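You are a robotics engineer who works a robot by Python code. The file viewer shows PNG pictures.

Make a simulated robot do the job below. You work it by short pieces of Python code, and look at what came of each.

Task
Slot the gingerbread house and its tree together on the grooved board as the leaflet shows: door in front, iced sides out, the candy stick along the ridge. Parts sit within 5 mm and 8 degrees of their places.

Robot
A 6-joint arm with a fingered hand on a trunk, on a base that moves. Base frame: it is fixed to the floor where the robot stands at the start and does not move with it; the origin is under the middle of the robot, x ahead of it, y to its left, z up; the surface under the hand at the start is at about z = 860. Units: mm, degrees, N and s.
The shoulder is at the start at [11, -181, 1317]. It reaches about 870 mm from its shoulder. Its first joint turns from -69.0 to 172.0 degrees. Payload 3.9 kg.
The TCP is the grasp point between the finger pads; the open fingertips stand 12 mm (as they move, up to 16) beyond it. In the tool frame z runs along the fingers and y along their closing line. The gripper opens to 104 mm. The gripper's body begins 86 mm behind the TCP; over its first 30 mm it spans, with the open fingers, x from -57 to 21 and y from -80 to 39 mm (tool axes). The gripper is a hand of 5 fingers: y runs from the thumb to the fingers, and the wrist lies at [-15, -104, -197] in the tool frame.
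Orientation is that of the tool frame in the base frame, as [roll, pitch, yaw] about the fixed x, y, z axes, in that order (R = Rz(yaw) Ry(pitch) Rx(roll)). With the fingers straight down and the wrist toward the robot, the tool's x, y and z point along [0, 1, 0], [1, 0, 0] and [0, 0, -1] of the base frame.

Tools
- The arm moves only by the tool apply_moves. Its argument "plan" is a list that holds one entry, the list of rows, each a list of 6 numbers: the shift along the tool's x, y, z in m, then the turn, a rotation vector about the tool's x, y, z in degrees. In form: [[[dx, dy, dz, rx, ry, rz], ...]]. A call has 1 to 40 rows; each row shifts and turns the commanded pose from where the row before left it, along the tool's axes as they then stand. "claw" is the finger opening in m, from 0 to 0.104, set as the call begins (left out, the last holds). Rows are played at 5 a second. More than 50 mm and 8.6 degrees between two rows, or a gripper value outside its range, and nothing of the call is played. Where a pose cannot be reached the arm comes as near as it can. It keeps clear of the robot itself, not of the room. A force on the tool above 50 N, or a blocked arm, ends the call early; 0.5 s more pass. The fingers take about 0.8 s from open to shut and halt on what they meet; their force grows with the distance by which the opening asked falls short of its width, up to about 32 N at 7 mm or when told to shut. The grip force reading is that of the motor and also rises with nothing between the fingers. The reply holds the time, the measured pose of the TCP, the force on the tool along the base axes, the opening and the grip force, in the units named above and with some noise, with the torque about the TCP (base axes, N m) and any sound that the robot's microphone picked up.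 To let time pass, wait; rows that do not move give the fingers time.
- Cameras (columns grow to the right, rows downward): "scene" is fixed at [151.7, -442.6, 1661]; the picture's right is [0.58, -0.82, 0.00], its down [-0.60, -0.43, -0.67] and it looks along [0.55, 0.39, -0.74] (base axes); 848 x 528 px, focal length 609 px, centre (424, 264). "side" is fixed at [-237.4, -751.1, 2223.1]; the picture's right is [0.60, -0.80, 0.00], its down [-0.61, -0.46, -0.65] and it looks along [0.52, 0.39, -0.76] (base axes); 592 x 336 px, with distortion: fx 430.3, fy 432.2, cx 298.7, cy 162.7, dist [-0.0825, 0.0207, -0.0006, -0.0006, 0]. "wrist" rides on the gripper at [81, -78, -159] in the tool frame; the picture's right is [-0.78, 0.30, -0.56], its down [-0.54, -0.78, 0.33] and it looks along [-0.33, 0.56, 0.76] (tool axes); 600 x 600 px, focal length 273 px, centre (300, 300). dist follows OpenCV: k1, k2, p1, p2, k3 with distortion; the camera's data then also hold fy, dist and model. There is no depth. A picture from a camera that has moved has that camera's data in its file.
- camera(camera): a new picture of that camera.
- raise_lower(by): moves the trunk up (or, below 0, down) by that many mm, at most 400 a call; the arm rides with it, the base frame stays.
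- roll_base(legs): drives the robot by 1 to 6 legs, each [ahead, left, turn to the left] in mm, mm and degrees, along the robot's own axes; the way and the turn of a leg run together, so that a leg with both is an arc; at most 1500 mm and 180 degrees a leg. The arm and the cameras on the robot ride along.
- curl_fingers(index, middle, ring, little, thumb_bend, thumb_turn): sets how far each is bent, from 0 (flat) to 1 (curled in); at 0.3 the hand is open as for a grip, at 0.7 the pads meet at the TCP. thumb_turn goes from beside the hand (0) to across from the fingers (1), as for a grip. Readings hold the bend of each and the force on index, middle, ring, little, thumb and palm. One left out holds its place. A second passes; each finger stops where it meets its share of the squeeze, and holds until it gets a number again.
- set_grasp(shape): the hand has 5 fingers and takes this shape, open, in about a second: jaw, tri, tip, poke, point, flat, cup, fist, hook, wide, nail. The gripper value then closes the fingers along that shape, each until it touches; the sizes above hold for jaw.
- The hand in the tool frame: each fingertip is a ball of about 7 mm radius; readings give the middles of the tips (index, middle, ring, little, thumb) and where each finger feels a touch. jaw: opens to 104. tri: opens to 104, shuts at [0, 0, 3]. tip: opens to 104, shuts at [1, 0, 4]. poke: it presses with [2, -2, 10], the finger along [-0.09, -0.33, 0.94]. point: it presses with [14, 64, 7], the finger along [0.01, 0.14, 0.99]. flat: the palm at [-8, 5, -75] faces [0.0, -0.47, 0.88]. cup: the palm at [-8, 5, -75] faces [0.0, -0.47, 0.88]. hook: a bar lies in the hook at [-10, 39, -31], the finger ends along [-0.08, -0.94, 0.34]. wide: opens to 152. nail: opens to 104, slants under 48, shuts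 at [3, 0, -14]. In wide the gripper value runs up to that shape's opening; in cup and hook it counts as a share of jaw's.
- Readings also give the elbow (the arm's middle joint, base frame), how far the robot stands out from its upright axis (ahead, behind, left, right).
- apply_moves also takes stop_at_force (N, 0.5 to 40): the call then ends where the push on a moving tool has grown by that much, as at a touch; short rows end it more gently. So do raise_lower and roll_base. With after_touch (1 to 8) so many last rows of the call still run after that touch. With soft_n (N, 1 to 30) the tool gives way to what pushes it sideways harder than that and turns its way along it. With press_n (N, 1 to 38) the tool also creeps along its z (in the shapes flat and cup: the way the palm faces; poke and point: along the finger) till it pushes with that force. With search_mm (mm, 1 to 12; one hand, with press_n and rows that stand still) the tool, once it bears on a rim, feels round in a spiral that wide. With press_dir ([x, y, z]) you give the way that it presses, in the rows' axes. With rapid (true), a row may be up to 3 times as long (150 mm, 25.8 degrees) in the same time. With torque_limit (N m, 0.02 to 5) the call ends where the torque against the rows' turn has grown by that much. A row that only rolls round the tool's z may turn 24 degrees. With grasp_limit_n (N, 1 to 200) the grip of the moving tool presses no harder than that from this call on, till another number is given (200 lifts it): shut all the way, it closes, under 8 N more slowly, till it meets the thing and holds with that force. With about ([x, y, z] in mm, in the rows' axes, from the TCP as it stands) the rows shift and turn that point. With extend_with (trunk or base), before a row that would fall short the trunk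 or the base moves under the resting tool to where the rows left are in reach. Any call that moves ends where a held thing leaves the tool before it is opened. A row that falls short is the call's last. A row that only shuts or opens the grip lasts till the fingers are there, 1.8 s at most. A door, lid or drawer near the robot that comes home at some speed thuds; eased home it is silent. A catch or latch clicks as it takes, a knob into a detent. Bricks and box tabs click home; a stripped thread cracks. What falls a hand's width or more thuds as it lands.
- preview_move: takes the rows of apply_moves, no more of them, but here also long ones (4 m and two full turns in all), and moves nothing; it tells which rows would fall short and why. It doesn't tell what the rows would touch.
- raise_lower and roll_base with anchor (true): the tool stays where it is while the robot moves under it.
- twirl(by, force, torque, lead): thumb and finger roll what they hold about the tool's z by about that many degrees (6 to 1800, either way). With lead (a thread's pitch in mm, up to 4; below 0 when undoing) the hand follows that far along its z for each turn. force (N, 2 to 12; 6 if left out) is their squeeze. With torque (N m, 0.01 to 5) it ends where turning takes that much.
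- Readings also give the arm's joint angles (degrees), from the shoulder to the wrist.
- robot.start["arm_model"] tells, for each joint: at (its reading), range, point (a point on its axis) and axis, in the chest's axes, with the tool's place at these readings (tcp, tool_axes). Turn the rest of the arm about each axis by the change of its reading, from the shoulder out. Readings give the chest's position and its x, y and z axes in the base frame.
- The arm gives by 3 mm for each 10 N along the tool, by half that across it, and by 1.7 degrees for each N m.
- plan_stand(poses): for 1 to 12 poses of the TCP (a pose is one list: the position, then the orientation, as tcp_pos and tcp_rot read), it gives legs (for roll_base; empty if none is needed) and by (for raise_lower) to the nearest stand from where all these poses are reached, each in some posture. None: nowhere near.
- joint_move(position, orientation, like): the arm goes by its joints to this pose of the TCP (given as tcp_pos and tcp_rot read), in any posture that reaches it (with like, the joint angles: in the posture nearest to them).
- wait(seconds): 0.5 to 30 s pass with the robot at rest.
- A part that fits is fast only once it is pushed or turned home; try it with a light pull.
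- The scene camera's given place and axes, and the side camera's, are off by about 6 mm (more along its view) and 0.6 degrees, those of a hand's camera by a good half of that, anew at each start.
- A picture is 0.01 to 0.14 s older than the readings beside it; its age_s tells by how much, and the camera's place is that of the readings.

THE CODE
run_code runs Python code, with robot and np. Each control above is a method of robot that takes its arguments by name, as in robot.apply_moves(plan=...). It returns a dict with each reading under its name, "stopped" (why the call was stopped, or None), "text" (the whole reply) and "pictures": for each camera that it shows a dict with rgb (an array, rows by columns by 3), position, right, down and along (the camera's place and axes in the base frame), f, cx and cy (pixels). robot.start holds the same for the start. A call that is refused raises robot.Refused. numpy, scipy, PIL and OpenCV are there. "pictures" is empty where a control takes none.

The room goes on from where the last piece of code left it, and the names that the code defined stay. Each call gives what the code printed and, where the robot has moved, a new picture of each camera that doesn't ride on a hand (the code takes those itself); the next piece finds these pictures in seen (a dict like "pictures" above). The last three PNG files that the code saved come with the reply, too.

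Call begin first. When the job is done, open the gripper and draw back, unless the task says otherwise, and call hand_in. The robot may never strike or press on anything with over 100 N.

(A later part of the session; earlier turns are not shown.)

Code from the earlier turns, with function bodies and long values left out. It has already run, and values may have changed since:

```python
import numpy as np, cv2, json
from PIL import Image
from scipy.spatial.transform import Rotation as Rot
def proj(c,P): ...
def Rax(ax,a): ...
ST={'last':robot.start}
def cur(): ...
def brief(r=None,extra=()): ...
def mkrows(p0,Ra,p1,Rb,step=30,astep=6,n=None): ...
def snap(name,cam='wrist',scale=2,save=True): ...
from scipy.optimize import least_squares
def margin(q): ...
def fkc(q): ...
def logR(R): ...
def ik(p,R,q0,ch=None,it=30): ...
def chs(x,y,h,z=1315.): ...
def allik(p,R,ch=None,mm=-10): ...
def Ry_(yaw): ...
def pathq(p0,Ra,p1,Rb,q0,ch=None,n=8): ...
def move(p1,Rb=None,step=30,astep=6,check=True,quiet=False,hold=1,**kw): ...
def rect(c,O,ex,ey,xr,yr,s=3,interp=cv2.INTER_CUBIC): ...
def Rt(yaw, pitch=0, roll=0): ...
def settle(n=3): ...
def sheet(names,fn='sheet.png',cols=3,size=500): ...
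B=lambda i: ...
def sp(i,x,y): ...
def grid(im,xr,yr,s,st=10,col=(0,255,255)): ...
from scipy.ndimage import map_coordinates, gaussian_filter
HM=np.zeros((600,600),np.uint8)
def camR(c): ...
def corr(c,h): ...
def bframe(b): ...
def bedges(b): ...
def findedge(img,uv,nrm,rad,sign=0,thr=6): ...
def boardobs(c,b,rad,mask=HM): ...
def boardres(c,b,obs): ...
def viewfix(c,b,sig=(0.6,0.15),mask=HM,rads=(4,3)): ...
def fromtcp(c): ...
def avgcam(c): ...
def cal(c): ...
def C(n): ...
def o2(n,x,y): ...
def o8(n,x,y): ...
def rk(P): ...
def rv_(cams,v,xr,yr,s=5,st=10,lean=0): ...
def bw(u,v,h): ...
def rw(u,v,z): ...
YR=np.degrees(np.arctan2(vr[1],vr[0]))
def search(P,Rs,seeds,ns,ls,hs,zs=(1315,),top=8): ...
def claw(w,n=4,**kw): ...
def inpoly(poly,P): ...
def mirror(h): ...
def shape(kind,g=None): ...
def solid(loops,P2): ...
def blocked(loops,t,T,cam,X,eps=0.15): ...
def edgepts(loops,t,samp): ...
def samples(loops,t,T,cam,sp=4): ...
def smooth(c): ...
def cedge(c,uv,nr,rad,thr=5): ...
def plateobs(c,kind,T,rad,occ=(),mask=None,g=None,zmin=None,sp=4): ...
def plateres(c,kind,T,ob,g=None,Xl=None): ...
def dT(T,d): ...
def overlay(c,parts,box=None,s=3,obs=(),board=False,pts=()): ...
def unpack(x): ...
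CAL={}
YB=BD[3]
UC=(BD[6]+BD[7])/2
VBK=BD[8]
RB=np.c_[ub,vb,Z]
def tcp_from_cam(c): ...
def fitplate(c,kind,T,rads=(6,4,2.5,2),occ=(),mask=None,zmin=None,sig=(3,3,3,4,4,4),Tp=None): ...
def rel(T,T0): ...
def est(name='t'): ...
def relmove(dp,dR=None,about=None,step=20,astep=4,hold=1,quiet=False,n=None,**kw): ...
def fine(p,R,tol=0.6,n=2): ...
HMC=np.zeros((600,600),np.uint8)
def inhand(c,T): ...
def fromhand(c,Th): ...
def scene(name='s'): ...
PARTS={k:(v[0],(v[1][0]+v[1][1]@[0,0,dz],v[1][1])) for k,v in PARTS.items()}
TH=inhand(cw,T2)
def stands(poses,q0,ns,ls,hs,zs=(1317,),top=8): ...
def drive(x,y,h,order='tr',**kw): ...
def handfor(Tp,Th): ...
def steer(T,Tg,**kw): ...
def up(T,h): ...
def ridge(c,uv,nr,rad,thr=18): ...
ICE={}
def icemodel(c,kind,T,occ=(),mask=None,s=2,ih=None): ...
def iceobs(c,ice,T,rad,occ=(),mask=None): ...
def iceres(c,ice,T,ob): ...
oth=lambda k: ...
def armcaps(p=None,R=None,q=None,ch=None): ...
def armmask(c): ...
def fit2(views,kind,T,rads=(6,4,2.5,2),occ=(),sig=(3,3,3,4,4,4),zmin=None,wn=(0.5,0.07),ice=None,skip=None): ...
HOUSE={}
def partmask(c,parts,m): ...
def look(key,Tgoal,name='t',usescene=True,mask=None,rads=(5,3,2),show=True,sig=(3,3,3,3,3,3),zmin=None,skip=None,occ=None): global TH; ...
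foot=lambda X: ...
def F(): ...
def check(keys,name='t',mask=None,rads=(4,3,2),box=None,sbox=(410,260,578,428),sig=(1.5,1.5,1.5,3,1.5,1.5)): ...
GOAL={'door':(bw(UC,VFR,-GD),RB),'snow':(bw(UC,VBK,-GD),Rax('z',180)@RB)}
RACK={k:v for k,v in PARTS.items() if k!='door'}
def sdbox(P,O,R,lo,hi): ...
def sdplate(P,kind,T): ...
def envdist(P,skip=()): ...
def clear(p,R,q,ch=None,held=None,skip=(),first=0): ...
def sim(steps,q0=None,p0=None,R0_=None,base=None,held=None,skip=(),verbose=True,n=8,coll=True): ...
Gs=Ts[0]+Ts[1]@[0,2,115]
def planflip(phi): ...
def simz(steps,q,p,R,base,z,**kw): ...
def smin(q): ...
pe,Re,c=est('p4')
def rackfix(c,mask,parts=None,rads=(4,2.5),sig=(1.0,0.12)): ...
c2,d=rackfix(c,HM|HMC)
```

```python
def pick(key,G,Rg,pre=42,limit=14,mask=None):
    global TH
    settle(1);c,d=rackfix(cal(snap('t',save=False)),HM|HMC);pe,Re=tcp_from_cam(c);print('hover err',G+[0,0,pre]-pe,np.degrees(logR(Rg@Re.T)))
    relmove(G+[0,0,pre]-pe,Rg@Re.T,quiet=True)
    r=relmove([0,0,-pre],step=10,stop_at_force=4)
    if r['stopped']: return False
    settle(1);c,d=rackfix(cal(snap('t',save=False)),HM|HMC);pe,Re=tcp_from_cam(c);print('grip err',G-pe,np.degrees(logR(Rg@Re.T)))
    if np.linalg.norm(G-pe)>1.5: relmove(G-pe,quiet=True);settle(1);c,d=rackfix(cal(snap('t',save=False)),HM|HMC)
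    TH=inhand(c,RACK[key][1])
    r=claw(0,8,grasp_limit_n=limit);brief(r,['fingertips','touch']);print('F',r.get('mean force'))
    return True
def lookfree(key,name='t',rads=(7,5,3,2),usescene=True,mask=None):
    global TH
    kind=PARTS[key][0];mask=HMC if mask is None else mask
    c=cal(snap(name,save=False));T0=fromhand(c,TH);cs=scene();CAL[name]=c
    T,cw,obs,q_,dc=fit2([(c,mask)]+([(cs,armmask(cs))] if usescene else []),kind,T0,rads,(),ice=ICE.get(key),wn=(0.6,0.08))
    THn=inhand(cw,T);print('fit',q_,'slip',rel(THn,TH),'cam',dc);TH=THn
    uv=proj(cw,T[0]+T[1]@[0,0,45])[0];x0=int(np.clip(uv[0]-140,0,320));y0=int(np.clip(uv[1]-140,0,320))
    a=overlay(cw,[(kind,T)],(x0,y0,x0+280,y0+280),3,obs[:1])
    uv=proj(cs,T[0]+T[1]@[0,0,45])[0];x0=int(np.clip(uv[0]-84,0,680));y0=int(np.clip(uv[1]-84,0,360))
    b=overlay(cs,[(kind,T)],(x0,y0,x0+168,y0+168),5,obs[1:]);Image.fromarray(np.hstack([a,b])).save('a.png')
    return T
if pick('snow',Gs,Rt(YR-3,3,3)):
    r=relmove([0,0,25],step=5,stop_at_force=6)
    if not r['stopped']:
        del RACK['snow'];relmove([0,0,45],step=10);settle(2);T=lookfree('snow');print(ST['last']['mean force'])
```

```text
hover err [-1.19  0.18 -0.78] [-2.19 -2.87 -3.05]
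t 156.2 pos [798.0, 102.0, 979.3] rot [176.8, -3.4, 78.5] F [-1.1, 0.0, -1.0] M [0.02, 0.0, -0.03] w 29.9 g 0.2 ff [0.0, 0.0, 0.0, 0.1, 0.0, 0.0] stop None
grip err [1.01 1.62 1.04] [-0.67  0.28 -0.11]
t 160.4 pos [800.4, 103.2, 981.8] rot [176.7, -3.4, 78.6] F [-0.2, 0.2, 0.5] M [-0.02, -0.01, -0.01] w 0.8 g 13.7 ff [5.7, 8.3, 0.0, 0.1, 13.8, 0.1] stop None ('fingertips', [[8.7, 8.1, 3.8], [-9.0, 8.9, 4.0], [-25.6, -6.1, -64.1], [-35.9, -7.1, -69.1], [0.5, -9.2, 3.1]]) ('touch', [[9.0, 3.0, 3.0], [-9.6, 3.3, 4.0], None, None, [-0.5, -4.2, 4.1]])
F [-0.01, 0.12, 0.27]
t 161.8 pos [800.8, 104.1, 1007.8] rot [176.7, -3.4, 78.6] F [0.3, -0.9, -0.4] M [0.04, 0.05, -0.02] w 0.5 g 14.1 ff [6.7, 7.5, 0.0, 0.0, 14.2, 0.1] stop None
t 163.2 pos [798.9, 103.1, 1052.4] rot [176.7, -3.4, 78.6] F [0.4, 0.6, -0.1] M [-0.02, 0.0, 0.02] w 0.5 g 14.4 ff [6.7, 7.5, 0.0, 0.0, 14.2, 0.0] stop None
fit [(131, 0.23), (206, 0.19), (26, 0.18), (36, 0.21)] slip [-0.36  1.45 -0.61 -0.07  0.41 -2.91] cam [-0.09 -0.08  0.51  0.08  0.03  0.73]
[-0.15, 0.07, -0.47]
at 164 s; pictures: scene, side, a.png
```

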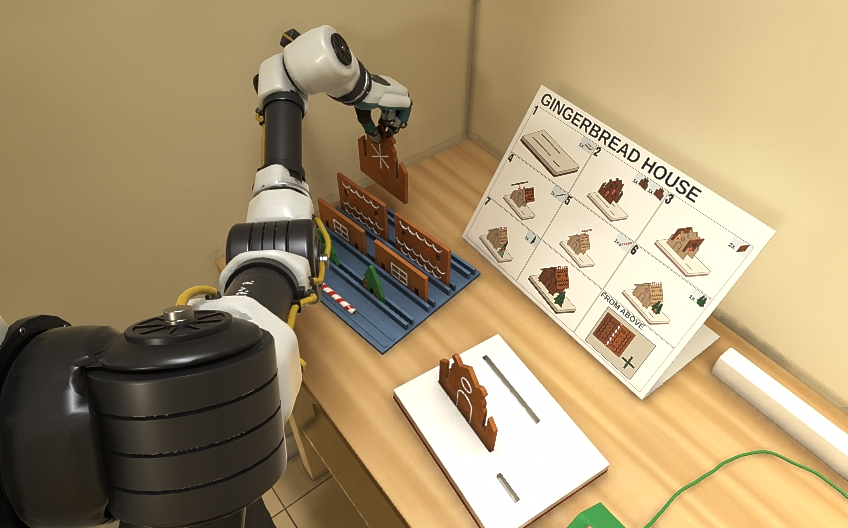

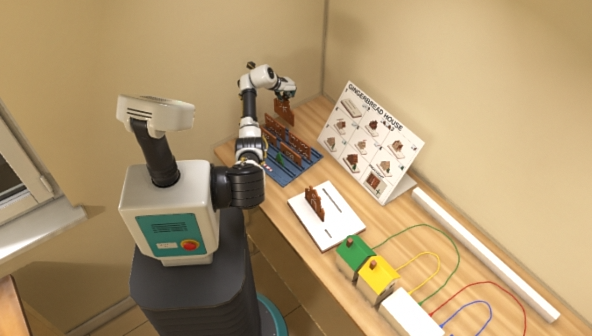

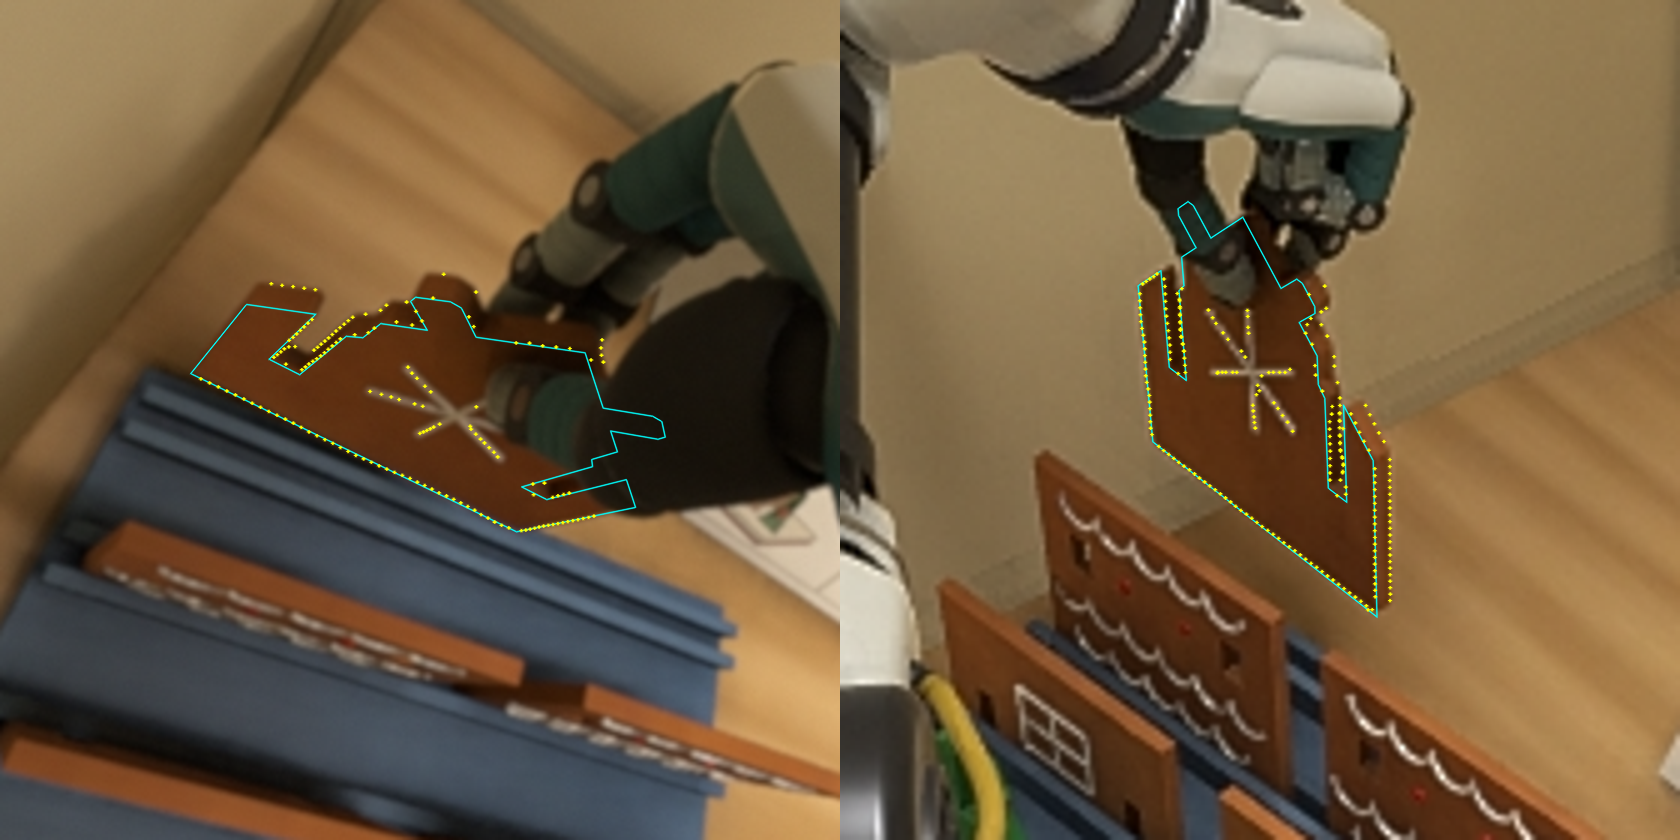

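```python
relmove([-10,-15,60],step=12)
drive(85.8,-113.2,43.3)
def hp(P,yaw,Th=None):
    "hand pose that puts the held plate upright with its foot at P and its iced side facing away from yaw"
    return handfor((np.array(P,float),Rax('z',yaw-YB)@RB),Th or TH)
flip=[('m',*hp([740,-20,1000],YR+55)),('m',*hp([695,-185,990],YR+115)),('m',*hp(bw(UC-5,VBK+20,40),YB+172)),('m',*hp(bw(UC,VBK,20),YB+180)),('m',*hp(bw(UC,VBK,-15),YB+180))]
_=sim(flip,held=('gable',TH),skip=('board','table'))
p0,Ra=cur();rows=[]
for st in flip: rows+=mkrows(p0,Ra,st[1],st[2],n=7);p0,Ra=st[1],st[2]
print(robot.preview_move(plan=[rows])['text'])
```

```text
t 165.9 pos [789.8, 88.7, 1112.9] rot [177.2, -3.3, 78.5] F [-0.2, -0.8, -1.7] M [0.01, 0.01, 0.0] w 0.9 g 13.9 ff [6.4, 7.9, 0.0, 0.0, 14.4, 0.1] stop None
t 166.9 pos [785.8, 105.2, 1113.5] rot [177.1, -3.3, 80.0] F [-0.6, -0.1, -0.9] M [0.01, -0.01, 0.01] w 0.9 g 14.5 ff [6.5, 8.0, 0.0, 0.0, 14.5, 0.0] stop None ('robot x, y, heading', [81.9, -109.6, 43.1]) ('joint angles', [53.7, 0.9, 0.0, 62.1, -28.6, -87.2, 47.8]) ('elbow', [427.7, -44.0, 1173.1])
m [ 739.  -19. 1116.] q [29, 36, 102, 40, -88, 6] margin 23 clear (30.6, 'roofLR', 99)
m [ 694. -185. 1106.] q [14, 73, 87, 110, -88, -60] margin 27 clear (27.3, 'roofRR', 99)
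m [ 625. -285. 1039.] q [-3, 80, 86, 117, -102, -106] margin 13 clear (72.2, 'doorH', 99)
m [ 604. -282. 1019.] q [-6, 78, 91, 114, -102, -110] margin 12 clear (51.9, 'doorH', 5)
m [ 604. -282.  984.] q [-3, 70, 88, 106, -105, -110] margin 9 clear (34.2, 'doorH', 5)
every row is in reach
fingertips at the last pose, as now bent (base frame): [[593.0, -287.0, 980.0], [600.0, -270.0, 980.0], [621.0, -257.0, 1047.0], [627.0, -246.0, 1052.0], [612.0, -285.0, 980.0]]
at 167 s; pictures: scene, side
```

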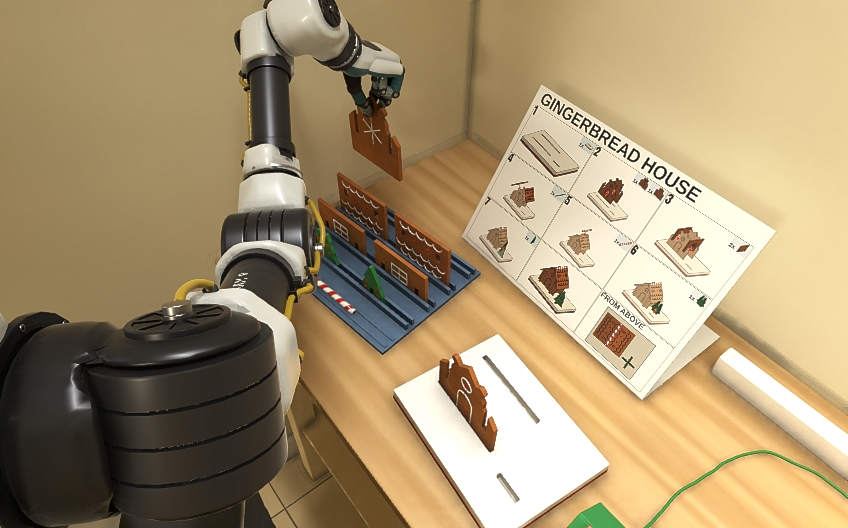

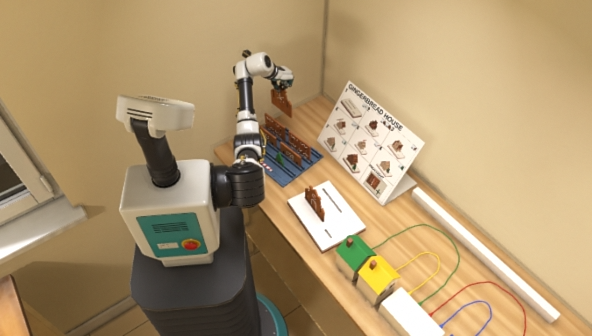

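```python
for st in flip[:4]:
    r=move(st[1],st[2],step=14,astep=3.5,hold=0)
    if r['stopped'] or 'out of reach' in r['text']: break
settle(2)
TB=(bw(UC,VBK,0),Rax('z',180)@RB)
T=look('snow',TB)
```

```text
t 171.0 pos [737.8, -16.6, 1113.4] rot [177.1, -3.3, 136.3] F [0.1, 0.1, -1.2] M [0.0, -0.01, 0.01] w 1.0 g 14.5 ff [6.0, 8.0, 0.1, 0.0, 14.2, 0.0] stop None ('joint angles', [30.1, 34.8, 0.0, 103.3, 38.7, -90.6, 7.1])
t 175.8 pos [695.2, -185.8, 1106.7] rot [176.7, -3.0, -163.7] F [0.2, -0.5, -0.4] M [0.03, 0.01, 0.03] w 1.0 g 14.0 ff [6.2, 8.0, 0.0, 0.1, 14.3, 0.0] stop None ('joint angles', [13.6, 75.5, 0.0, 89.7, 111.9, -86.1, -59.2])
t 179.0 pos [624.5, -285.7, 1039.6] rot [176.9, -3.4, -120.2] F [0.1, 0.3, 0.7] M [0.0, -0.01, -0.03] w 1.0 g 14.4 ff [6.1, 8.0, 0.0, 0.0, 14.3, 0.1] stop None ('joint angles', [-5.2, 82.9, 0.0, 88.9, 120.1, -99.7, -105.0])
t 180.0 pos [603.9, -283.4, 1018.1] rot [177.2, -3.6, -112.2] F [-0.3, 0.8, -0.5] M [0.01, -0.02, 0.01] w 0.9 g 13.9 ff [6.1, 8.1, 0.0, 0.0, 14.2, 0.0] stop None ('joint angles', [-7.2, 80.5, 0.0, 93.6, 116.1, -100.7, -108.4])
board fix [ 0.18  0.64 -0.07 -0.08  0.02 -0.03] 0.29 fit [(121, 0.34), (0, 0), (30, 0.28), (0, 0)] slip [-0.9   2.24  0.17  1.29  1.1  -1.44]
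   part rel goal [-2.12  1.25 20.26  1.04  1.5  -1.52]
at 181 s; pictures: scene, side, a.png
```

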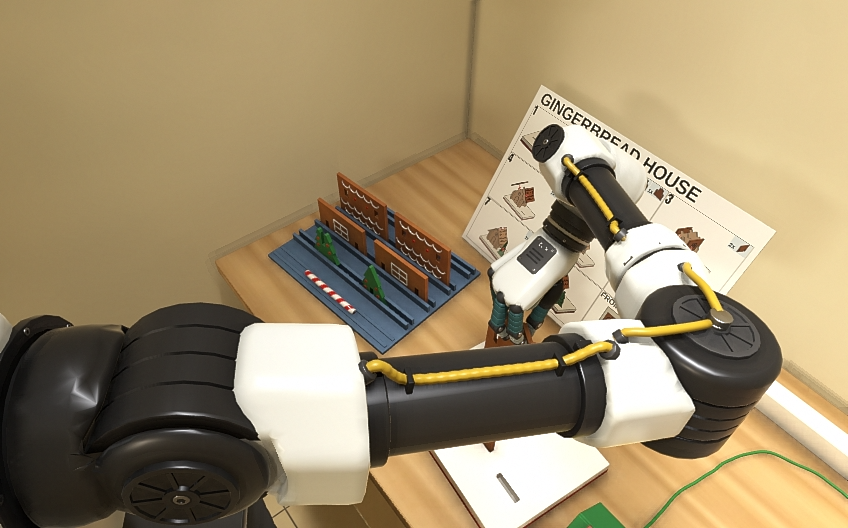

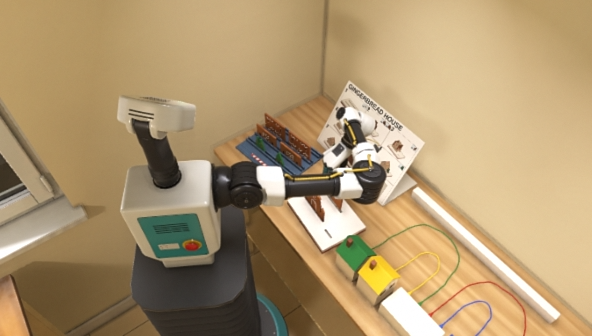

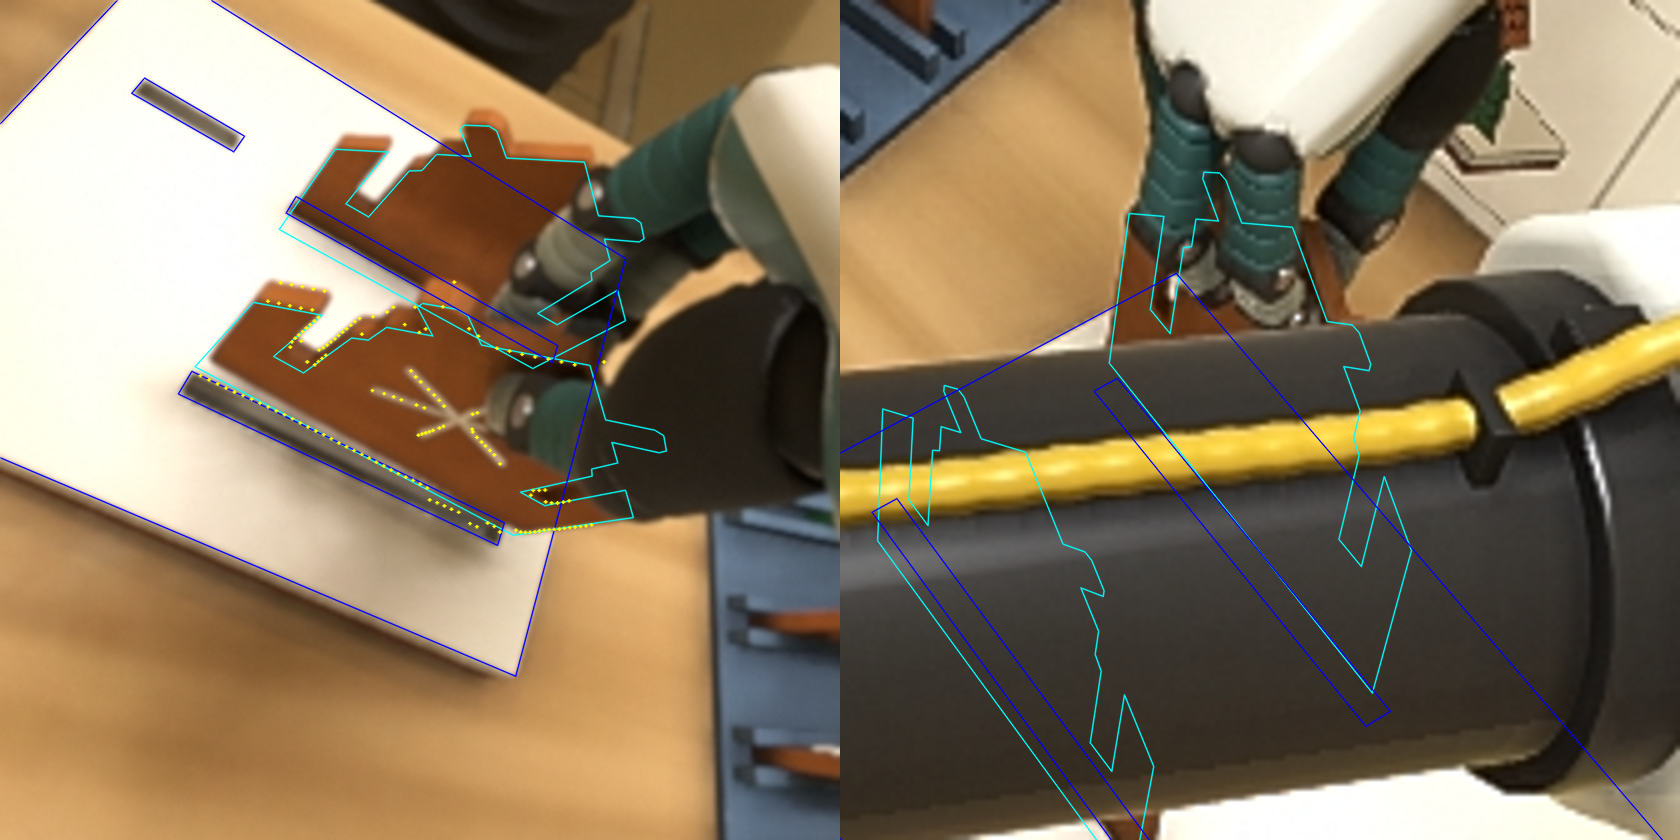

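```python
COL={'k':'brown'}
def own(v):
    if COL['k']=='brown': return (v[...,0]>1.5*v[...,1])&(v[...,0]>25)
    return (v[...,1]>1.15*v[...,0])&(v[...,1]>1.3*v[...,2])
def cedge(c,uv,nr,rad,thr=5):
    ts=np.arange(-rad-3,rad+3.01,.25);P=uv[:,None,:]+ts[None,:,None]*nr[:,None,:];tg=np.stack([-nr[:,1],nr[:,0]],1)
    val=np.stack([sum(map_coordinates(im,[P[...,1]+k*tg[:,1:2],P[...,0]+k*tg[:,0:1]],order=1,mode='nearest') for k in (-1,0,1))/3 for im in smooth(c)],-1)
    g=np.linalg.norm(val[:,12:-8]-val[:,8:-12],axis=-1);tt=ts[10:-10];ow=own(val);ow=ow[:,:-20]|ow[:,20:]
    pk=np.zeros_like(g,bool);pk[:,1:-1]=(g[:,1:-1]>=g[:,:-2])&(g[:,1:-1]>g[:,2:])
    sc=np.where(pk&(g>thr)&ow,np.sqrt(g)*np.exp(-0.5*(tt/(0.6*rad))**2),0);k=sc.argmax(1);ok=sc.max(1)>0;t=np.zeros(len(k))
    for i in np.where(ok)[0]:
        a=max(k[i]-4,0);b=min(k[i]+5,len(tt));w_=np.clip(np.minimum(g[i,a:b],g[i,k[i]])-0.7*g[i,k[i]],0,None);t[i]=(w_*tt[a:b]).sum()/w_.sum()
    return uv+t[:,None]*nr,ok
T=look('snow',TB,rads=(8,6,4,3,2),sig=(6,6,6,5,5,5),usescene=False)
print(ST['last']['fingertips'],ST['last']['touch'])
```

```text
board fix [ 0.19  0.75 -0.21 -0.08  0.02 -0.  ] 0.24 fit [(136, 0.22), (26, 0.34)] slip [ 2.6   3.02 -0.92  1.73 -1.59 -1.17]
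   part rel goal [ 0.53  4.11 19.39  2.75 -0.09 -2.74]
[[9.6, 7.1, 3.7], [-9.6, 5.6, 4.1], [-25.1, -4.3, -66.1], [-36.2, -4.5, -71.3], [0.1, -9.9, 4.3]] [[9.5, 1.9, 3.7], [-9.5, 1.6, 4.4], None, None, [-1.3, -5.6, 4.4]]
at 181 s; pictures: a.png
```

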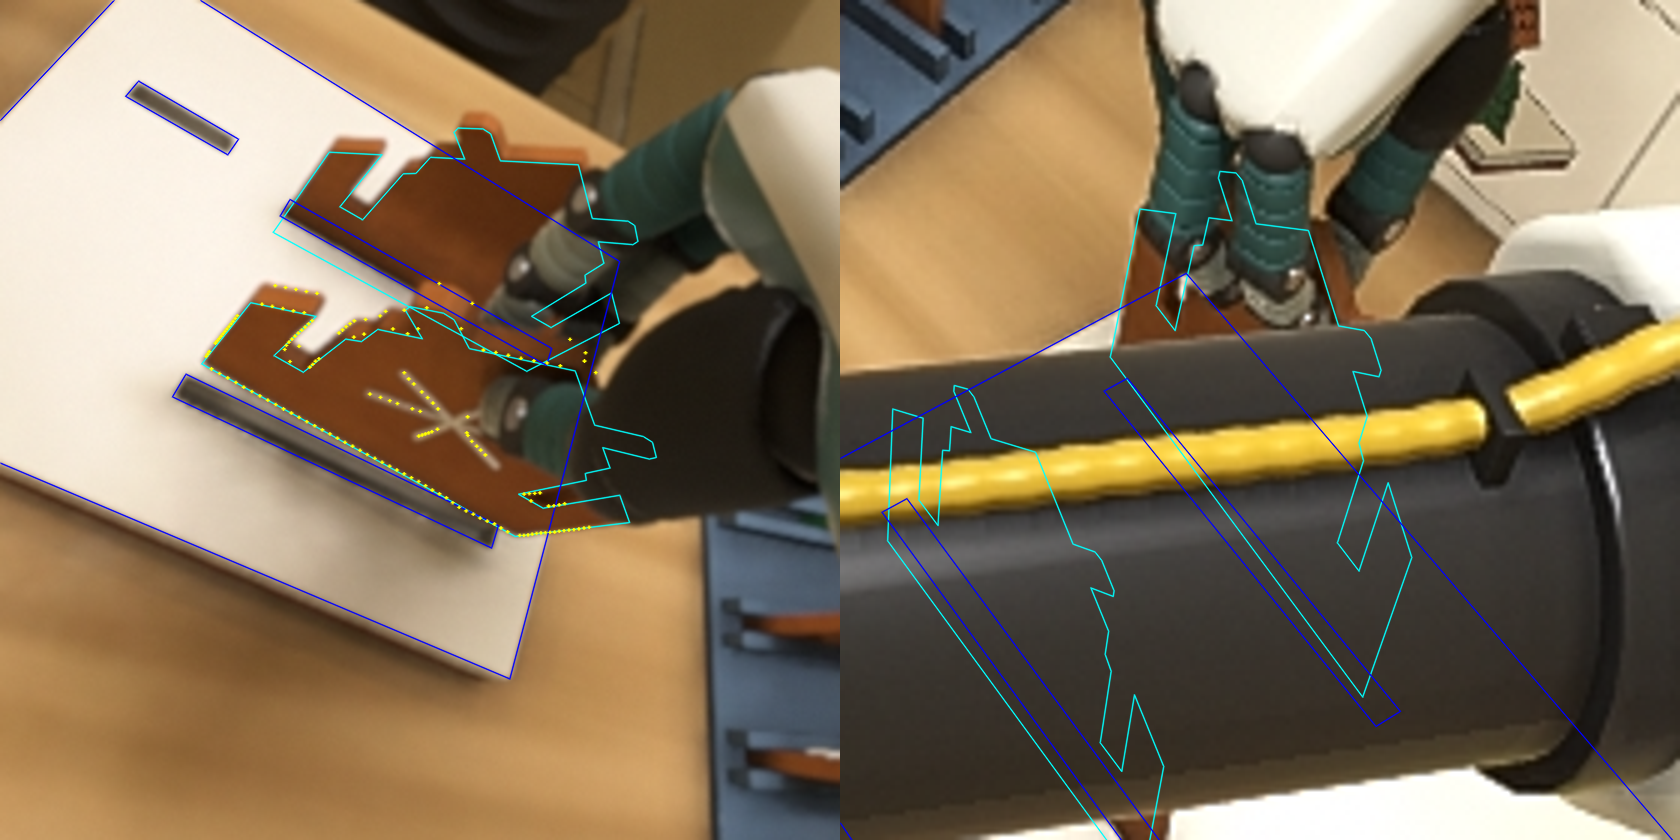

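```python
def steer(T,Tg,gain=1.0,**kw):
    p0,Ra=cur();dR=Rot.from_rotvec(gain*logR(Tg[1]@T[1].T)).as_matrix();dp=(Tg[0]-T[0])
    q,mm,e=pathq(p0,Ra,T[0]+dR@(p0-T[0])+dp,dR@Ra,ST['last']['joint angles'],n=3)
    if mm<1 or e>1: raise Exception(f'steer infeasible {q} {mm} {e}')
    return relmove(dp,dR,about=T[0],quiet=True,**kw)
steer(T,up(TB,9),step=6);settle(2);brief(None,['joint angles'])
T=look('snow',TB,usescene=False,show=False)
steer(T,up(TB,5),step=6);settle(2)
T=look('snow',TB,usescene=False);brief(None,['joint angles'])
```

```text
t 182.8 pos [602.6, -282.7, 1008.0] rot [179.8, -3.4, -109.7] F [0.3, -0.3, -1.0] M [0.0, -0.02, 0.02] w 0.3 g 14.2 ff [6.6, 7.0, 0.0, 0.1, 13.6, 0.0] stop None ('joint angles', [-9.3, 80.8, 0.0, 96.3, 113.2, -98.2, -109.7])
board fix [ 0.21  0.53  0.04 -0.06  0.03 -0.04] 0.28 fit [(124, 0.16), (27, 0.15)] slip [-0.15  0.58 -0.79  0.08  0.21 -0.14]
   part rel goal [ 0.8   0.56  8.03  0.16 -0.26 -0.1 ]
board fix [0.04 0.08 0.13 0.   0.01 0.02] 0.34 fit [(120, 0.26), (24, 0.24)] slip [-0.77  2.23  1.29  1.35 -0.14  2.8 ]
   part rel goal [-0.76  2.03  6.46  1.07 -0.06  2.76]
t 184.4 pos [602.1, -281.8, 1005.7] rot [-179.7, -3.7, -109.6] F [0.2, 0.3, -0.6] M [0.0, 0.0, -0.02] w 0.3 g 13.9 ff [5.6, 8.3, 0.0, 0.0, 13.9, 0.1] stop None ('joint angles', [-9.2, 80.3, 0.0, 96.5, 112.3, -98.3, -109.4])
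at 184 s; pictures: scene, side, a.png
```

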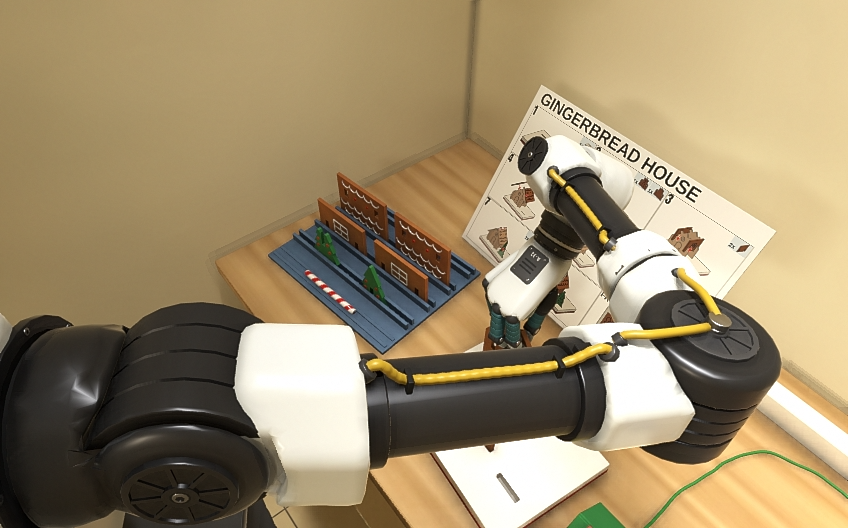

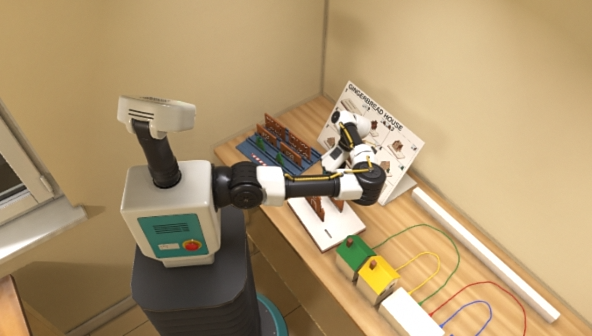

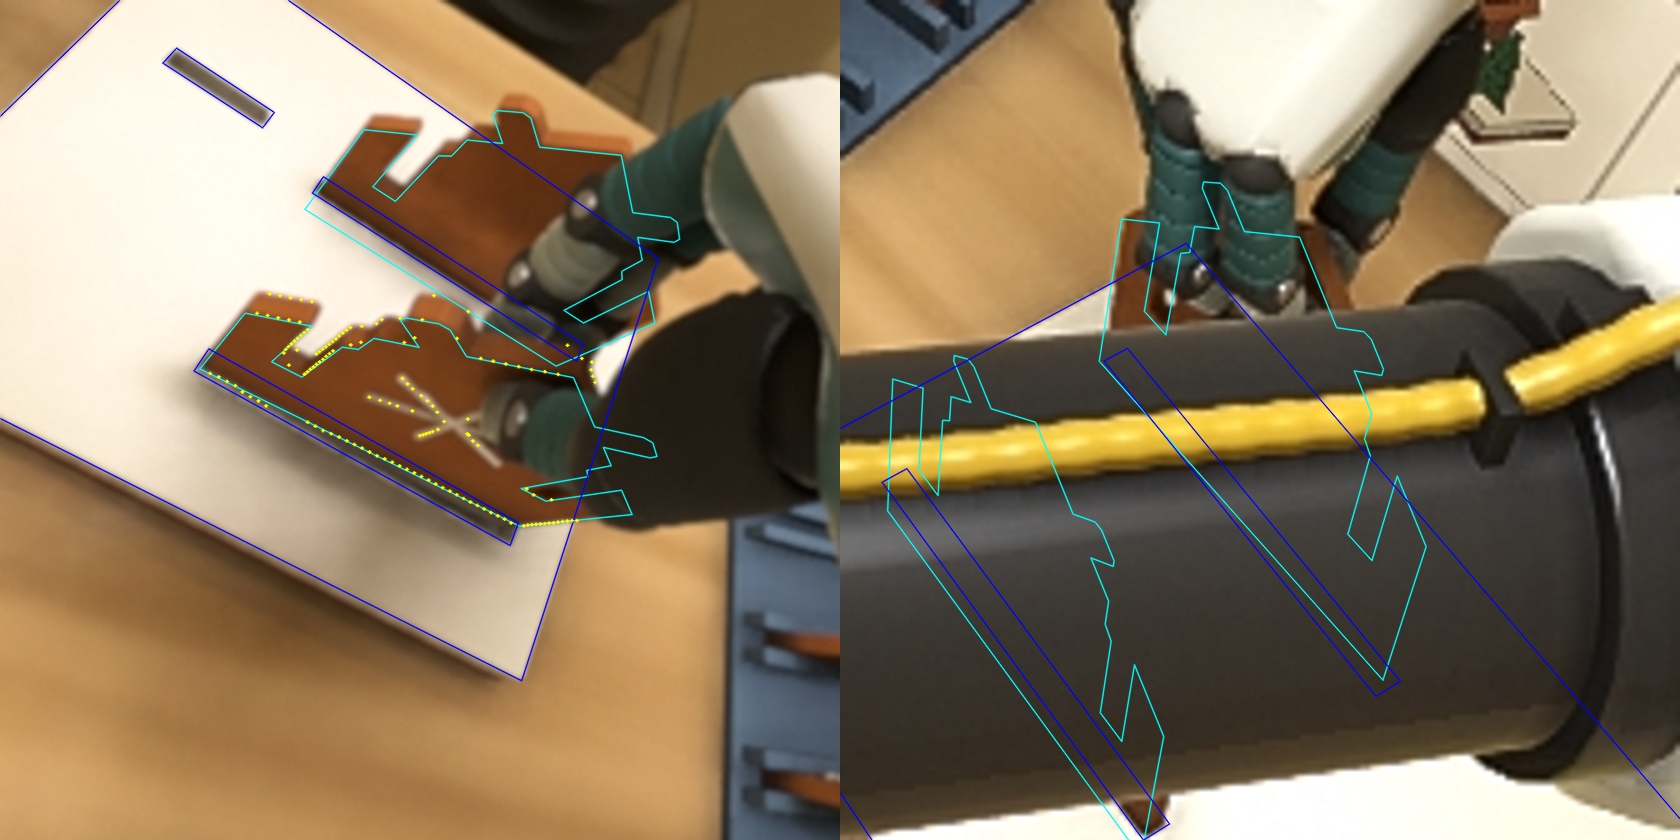

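```python
def insert(key,Tg,hov=3.0,depth=4,tol=(1.1,0.6),ytol=0.9,half=64,n=7,force=2.0,**kw):
    "Tg: pose at which the part just meets the opening; lowers it along -z of the world"
    for i in range(n):
        T=look(key,Tg,show=False,**kw);e=rel(T,Tg);ends=abs(e[1])+abs(np.radians(e[5]))*half
        if e[2]<-2.5: return T
        if abs(e[0])<tol[0] and ends<ytol+0.4 and e[2]<hov+2.5 and abs(e[3])<2.5:
            steer(T,up(Tg,e[2]),hold=0,gain=0.7) if ends>0.7 or abs(e[0])>0.6 else None
            r=relmove([0,0,-(e[2]+depth)],step=2,stop_at_force=force,hold=0)
        else:
            steer(T,up(Tg,hov),step=6,hold=2)
        settle(1)
    return T
T=insert('snow',TB,usescene=False,skip=lambda X:X[:,2]<-1)
T=look('snow',TB,usescene=False,skip=lambda X:X[:,2]<8);print(F())
```

```text
board fix [ 0.05  0.19  0.   -0.02  0.01  0.07] 0.32 fit [(118, 0.26), (24, 0.22)] slip [ 0.09  0.03 -0.05  0.02 -0.07  0.01]
   part rel goal [-0.68  1.89  6.47  1.09 -0.11  2.72]
board fix [ 0.08  0.21 -0.38 -0.04 -0.01 -0.01] 0.3 fit [(146, 0.31), (23, 0.2)] slip [ 2.28 -0.43 -0.2  -0.31 -0.84 -2.48]
   part rel goal [ 1.97  1.02  2.18  0.01 -0.87 -2.2 ]
board fix [ 0.02  0.33  0.01 -0.05 -0.    0.01] 0.29 fit [(147, 0.2), (21, 0.16)] slip [ 0.14 -0.15  0.57 -0.   -0.14  0.18]
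   part rel goal [-0.35 -0.55  3.18 -0.17  0.02 -0.06]
t 188.5 pos [604.8, -282.8, 994.3] rot [-178.9, -4.9, -110.2] F [0.3, -0.6, 0.2] M [0.04, 0.05, 0.0] w 0.7 g 14.1 ff [5.8, 7.5, 0.0, 0.0, 13.3, 0.1] stop None
board fix [ 0.47 -0.27 -0.53  0.    0.04  0.04] 0.25 fit [(146, 0.34), (20, 0.27)] slip [ 0.39  0.94  1.39  0.8  -0.36  0.28]
   part rel goal [ 0.2  -0.   -2.32  0.77 -0.39  0.23]
t 189.8 pos [603.8, -282.5, 993.2] rot [-178.9, -4.9, -110.2] F [-0.6, -0.3, -0.2] M [-0.03, 0.01, -0.02] w 0.7 g 14.3 ff [5.8, 7.7, 0.0, 0.1, 13.4, 0.0] stop None
board fix [-0.04  0.38  0.04 -0.05 -0.02 -0.  ] 0.28 fit [(145, 0.41), (18, 0.43)] slip [ 0.27  0.58  0.86  0.51 -0.26 -0.03]
   part rel goal [ 0.58  0.25 -3.25  1.22 -0.62  0.21]
board fix [-0.04  0.36  0.1  -0.07 -0.02  0.01] 0.36 fit [(106, 0.3), (23, 0.11)] slip [-0.55 -0.73 -4.15 -1.24  0.83 -0.2 ]
   part rel goal [ 0.11 -0.46 -7.46 -0.04  0.21 -0.01]
[-0.06  0.03 -0.81]
at 191 s; pictures: scene, side, a.png
```

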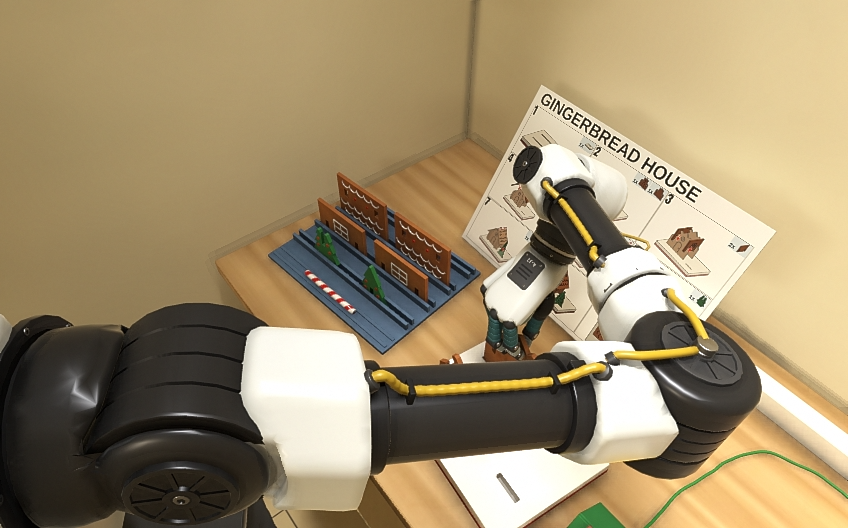

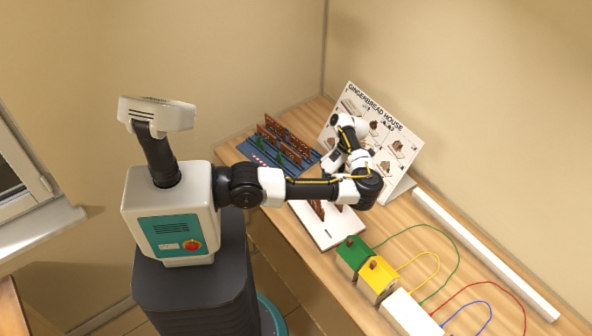

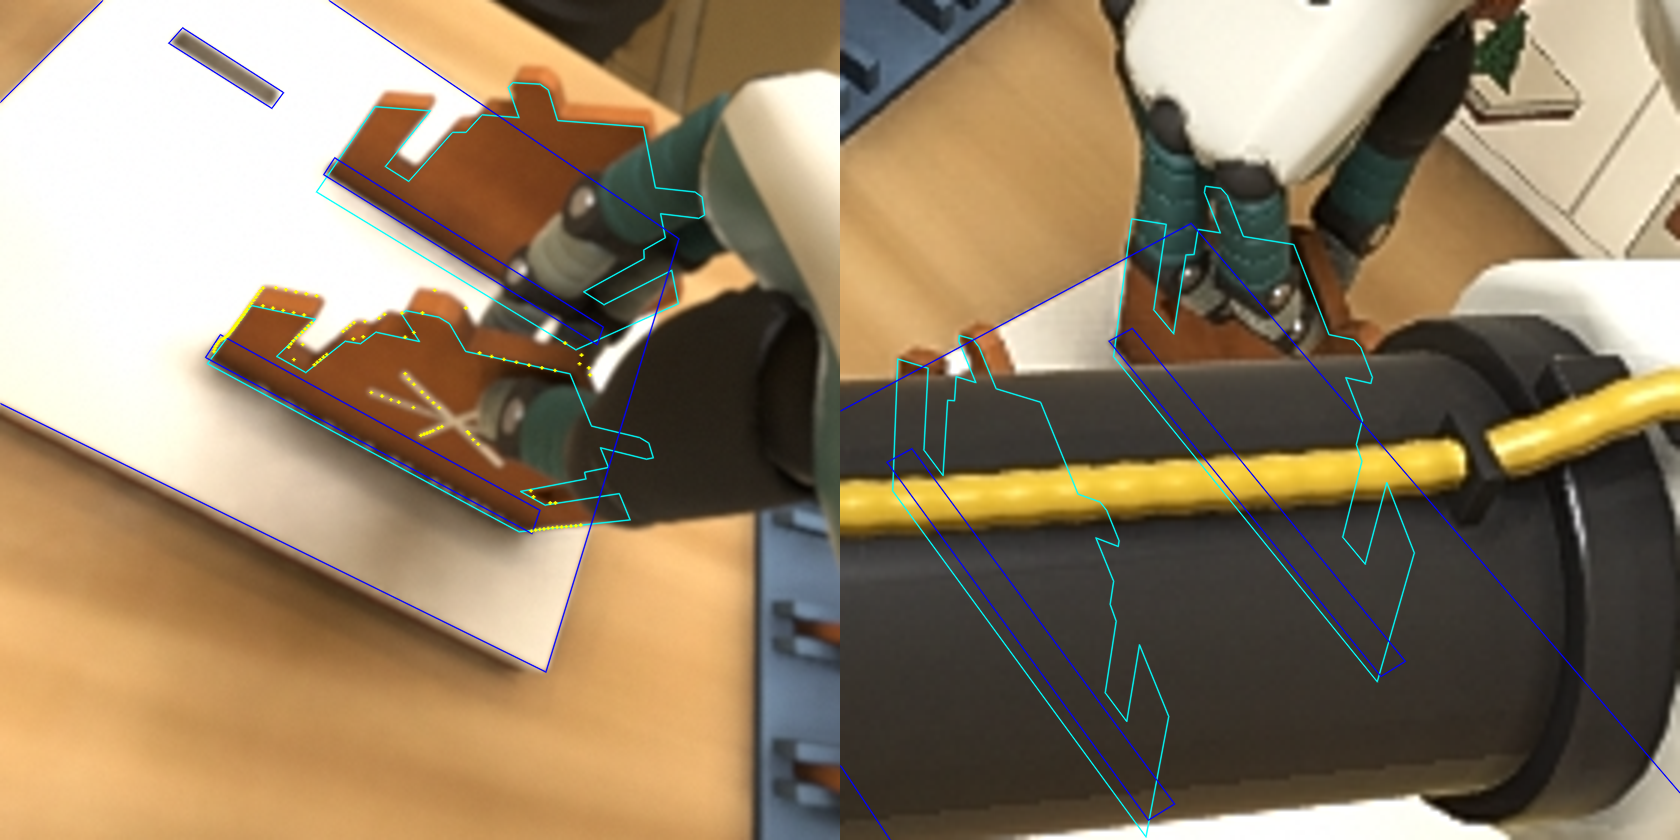

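```python
def unload(th=0.8):
    for i in range(5):
        f_=F()
        if f_[2]<th: break
        relmove([0,0,min(f_[2]*0.4,1.5)],quiet=True)
    print('unloaded',f_)
r=relmove([0,0,-11],step=1,stop_at_force=3);print(F())
T=look('snow',TB,usescene=False,skip=lambda X:X[:,2]<18,show=False)
if rel(T,TB)[2]<-13.5:
    unload()
    T=look('snow',TB,usescene=False,skip=lambda X:X[:,2]<18,show=False)
    r=claw(0,4,grasp_limit_n=4);r=claw(26,5);brief(r)
    p,R=cur();print(pathq(p,R,p+[5,0,40],Rax('z',-3)@R,ST['last']['joint angles']))
    move(p+[0,0,36],Rax('z',-2)@R,step=8)
    HOUSE['snow']=('gable',GOAL['snow']);settle(1);check(['snow','door'])
```

```text
t 193.6 pos [603.9, -282.0, 985.2] rot [-178.9, -4.8, -110.2] F [-0.4, -0.8, -0.4] M [0.03, 0.04, 0.0] w 0.8 g 14.4 ff [5.9, 7.6, 0.1, 0.1, 13.5, 0.1] stop stopped in row 12: the force on the tool changed by as much as was asked; the commanded pose now lies on the row's line, as far along as the tool got
[-0.33 -0.26 -0.34]
board fix [-0.37  0.41  0.17 -0.06 -0.06  0.03] 0.35 fit [(90, 0.26), (23, 0.15)] slip [-0.43  0.18 -0.01  0.04  0.16  0.17]
   part rel goal [ -0.13  -0.27 -15.87  -0.11   0.35   0.2 ]
unloaded [-0.1   0.   -0.37]
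board fix [-0.38  0.4   0.15 -0.06 -0.06  0.03] 0.32 fit [(91, 0.31), (23, 0.15)] slip [-0.14 -0.12  0.05 -0.07  0.07  0.03]
   part rel goal [ -0.27  -0.38 -15.79  -0.17   0.42   0.22]
t 197.9 pos [603.5, -282.3, 984.7] rot [-178.8, -4.8, -110.2] F [0.0, 0.5, 0.5] M [0.0, -0.01, -0.01] w 26.5 g 0.0 ff [0.1, 0.0, 0.1, 0.0, 0.0, 0.0] stop None
(array([  -9.91,   84.14,    0.  ,   95.8 ,  115.74,  -96.34, -107.14]), np.float64(13.155010197734157), np.float64(0.0012539476493259294))
t 199.3 pos [605.7, -281.7, 1020.3] rot [-178.9, -4.9, -112.0] F [-0.7, 0.5, 0.1] M [-0.03, -0.01, -0.04] w 26.5 g 0.1 ff [0.0, 0.0, 0.0, 0.0, 0.0, 0.0] stop None ('joint angles', [-10.4, 84.2, 0.0, 97.4, 115.4, -96.0, -106.9])
snow [-0.53  0.13 -1.36 -0.07  0.26 -0.03] [(77, 0.47), (0, 0), (32, 0.12), (0, 0)]
door [ 0.79  1.54 -0.86  1.13 -0.28 -0.76] [(73, 0.12), (0, 0), (0, 0), (0, 0)]
at 200 s; pictures: scene, side, a.png
```

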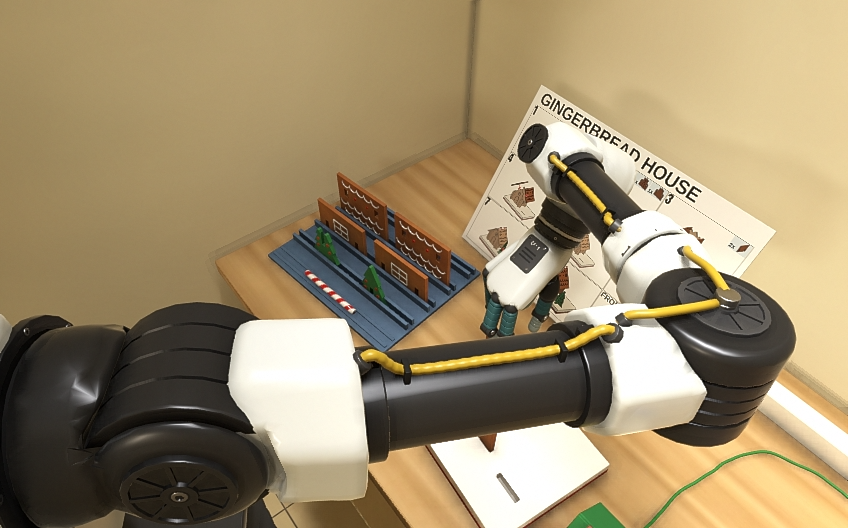

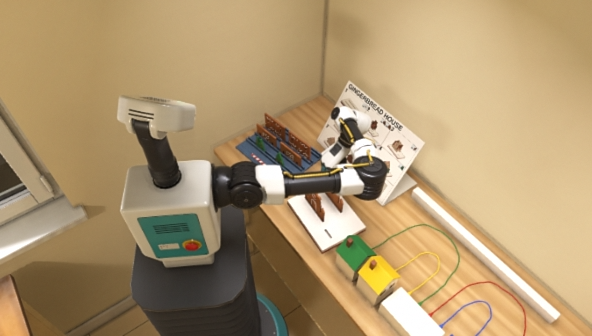

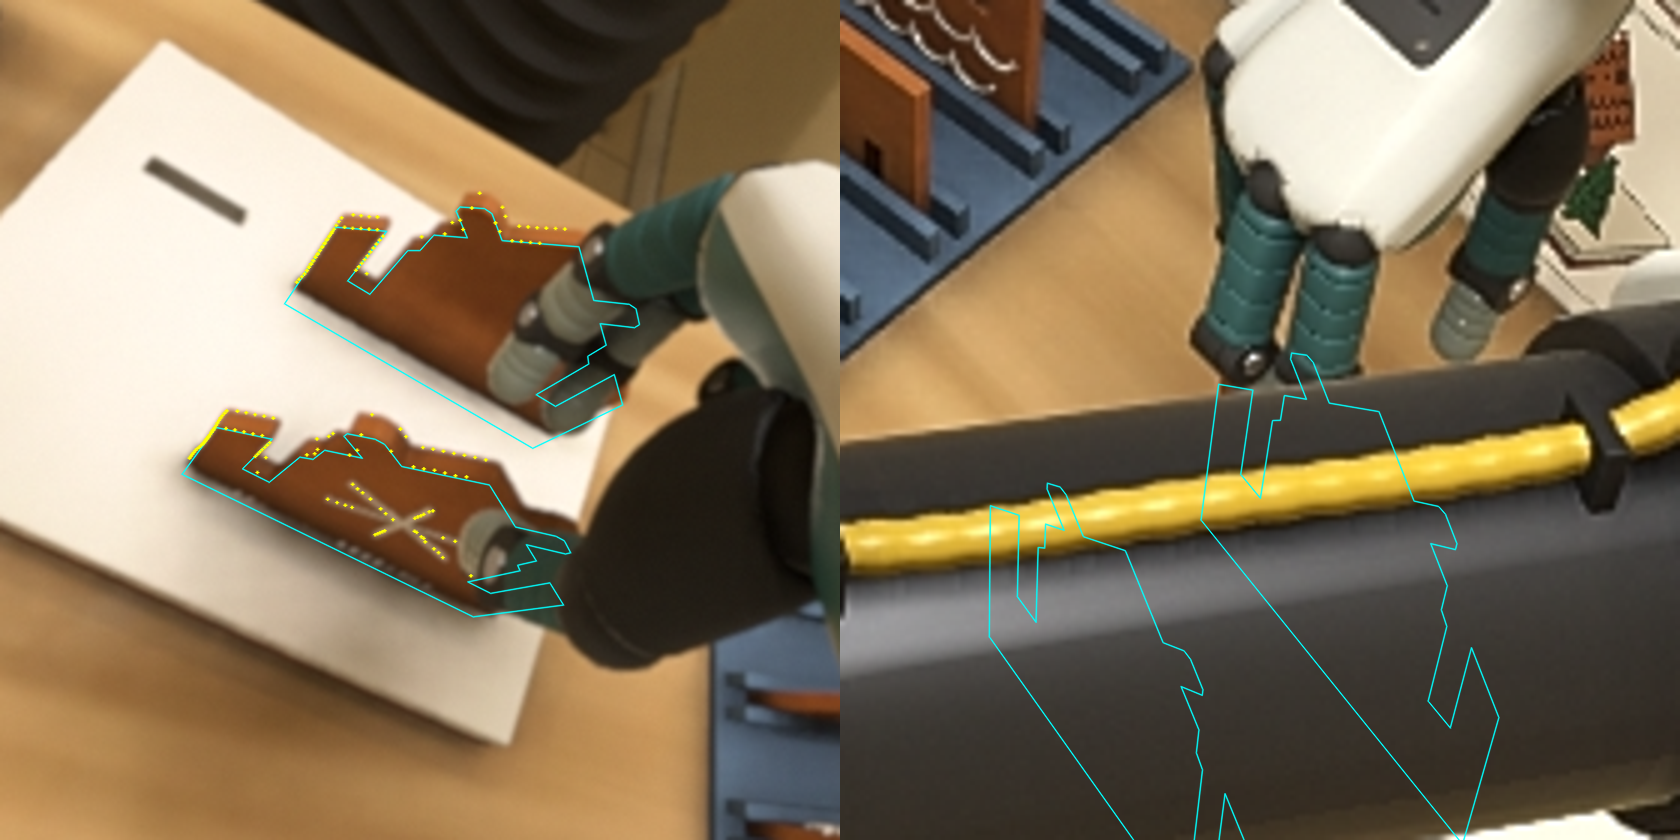

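```python
HOUSE['door']=('gable',(GOAL['door'][0]+RB@[0.16,0.6,0],RB))
st=[('m',[650,-270,1050],Rt(YB+165,0,4)),('m',[694,-185,1090],Rt(YR+115,0,3)),('m',[700,-120,1070],Rt(YR+70,0,0)),('m',[700,-60,1060],Rt(YR+30,0,0)),('m',[720,-20,1060],Rt(YR,0,0))]
mm,cc,*_=sim(st)
crops=[]
if mm>3 and cc[0]>10:
  for i,s_ in enumerate(st):
    r=move(s_[1],s_[2],step=20,astep=5)
    if r['stopped']: break
    if i==0: claw(7,5,grasp_limit_n=14)
    if i>=1:
        settle(1);cs=scene(f'hs{i}');cs['tcp']=est()[:2]
  r=claw(30)
  for i in range(1,5):
    cs=CAL[f'hs{i}'];p,R=cs['tcp'];uv=proj(cs,p+R@[-10,0,-40])[0];x0=int(uv[0]-55);y0=int(uv[1]-55);cs['box']=(x0,y0)
    crops.append(overlay(cs,[],(x0,y0,x0+110,y0+110),7,pts=[p+R@np.array(a) for a in [(8,9.6,3.6),(-9,11,3),(-25.9,-6.6,-55.4),(-37,-7.3,-61.3),(0,-12.6,3.3)]]))
  Image.fromarray(np.vstack([np.hstack(crops[:2]),np.hstack(crops[2:])])).save('a.png')
```

```text
m [ 650. -270. 1050.] q [6, 74, 84, 110, -106, -96] margin 9 clear (12.2, 'snowH', 2)
m [ 694. -185. 1090.] q [14, 71, 88, 105, -88, -59] margin 10 clear (57.0, 'snowH', 2)
m [ 700. -120. 1070.] q [-8, 88, 104, 104, -48, -27] margin -999 clear (108.7, 'roofRR', 3)
at 200 s; pictures: none, as the robot has not moved
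```

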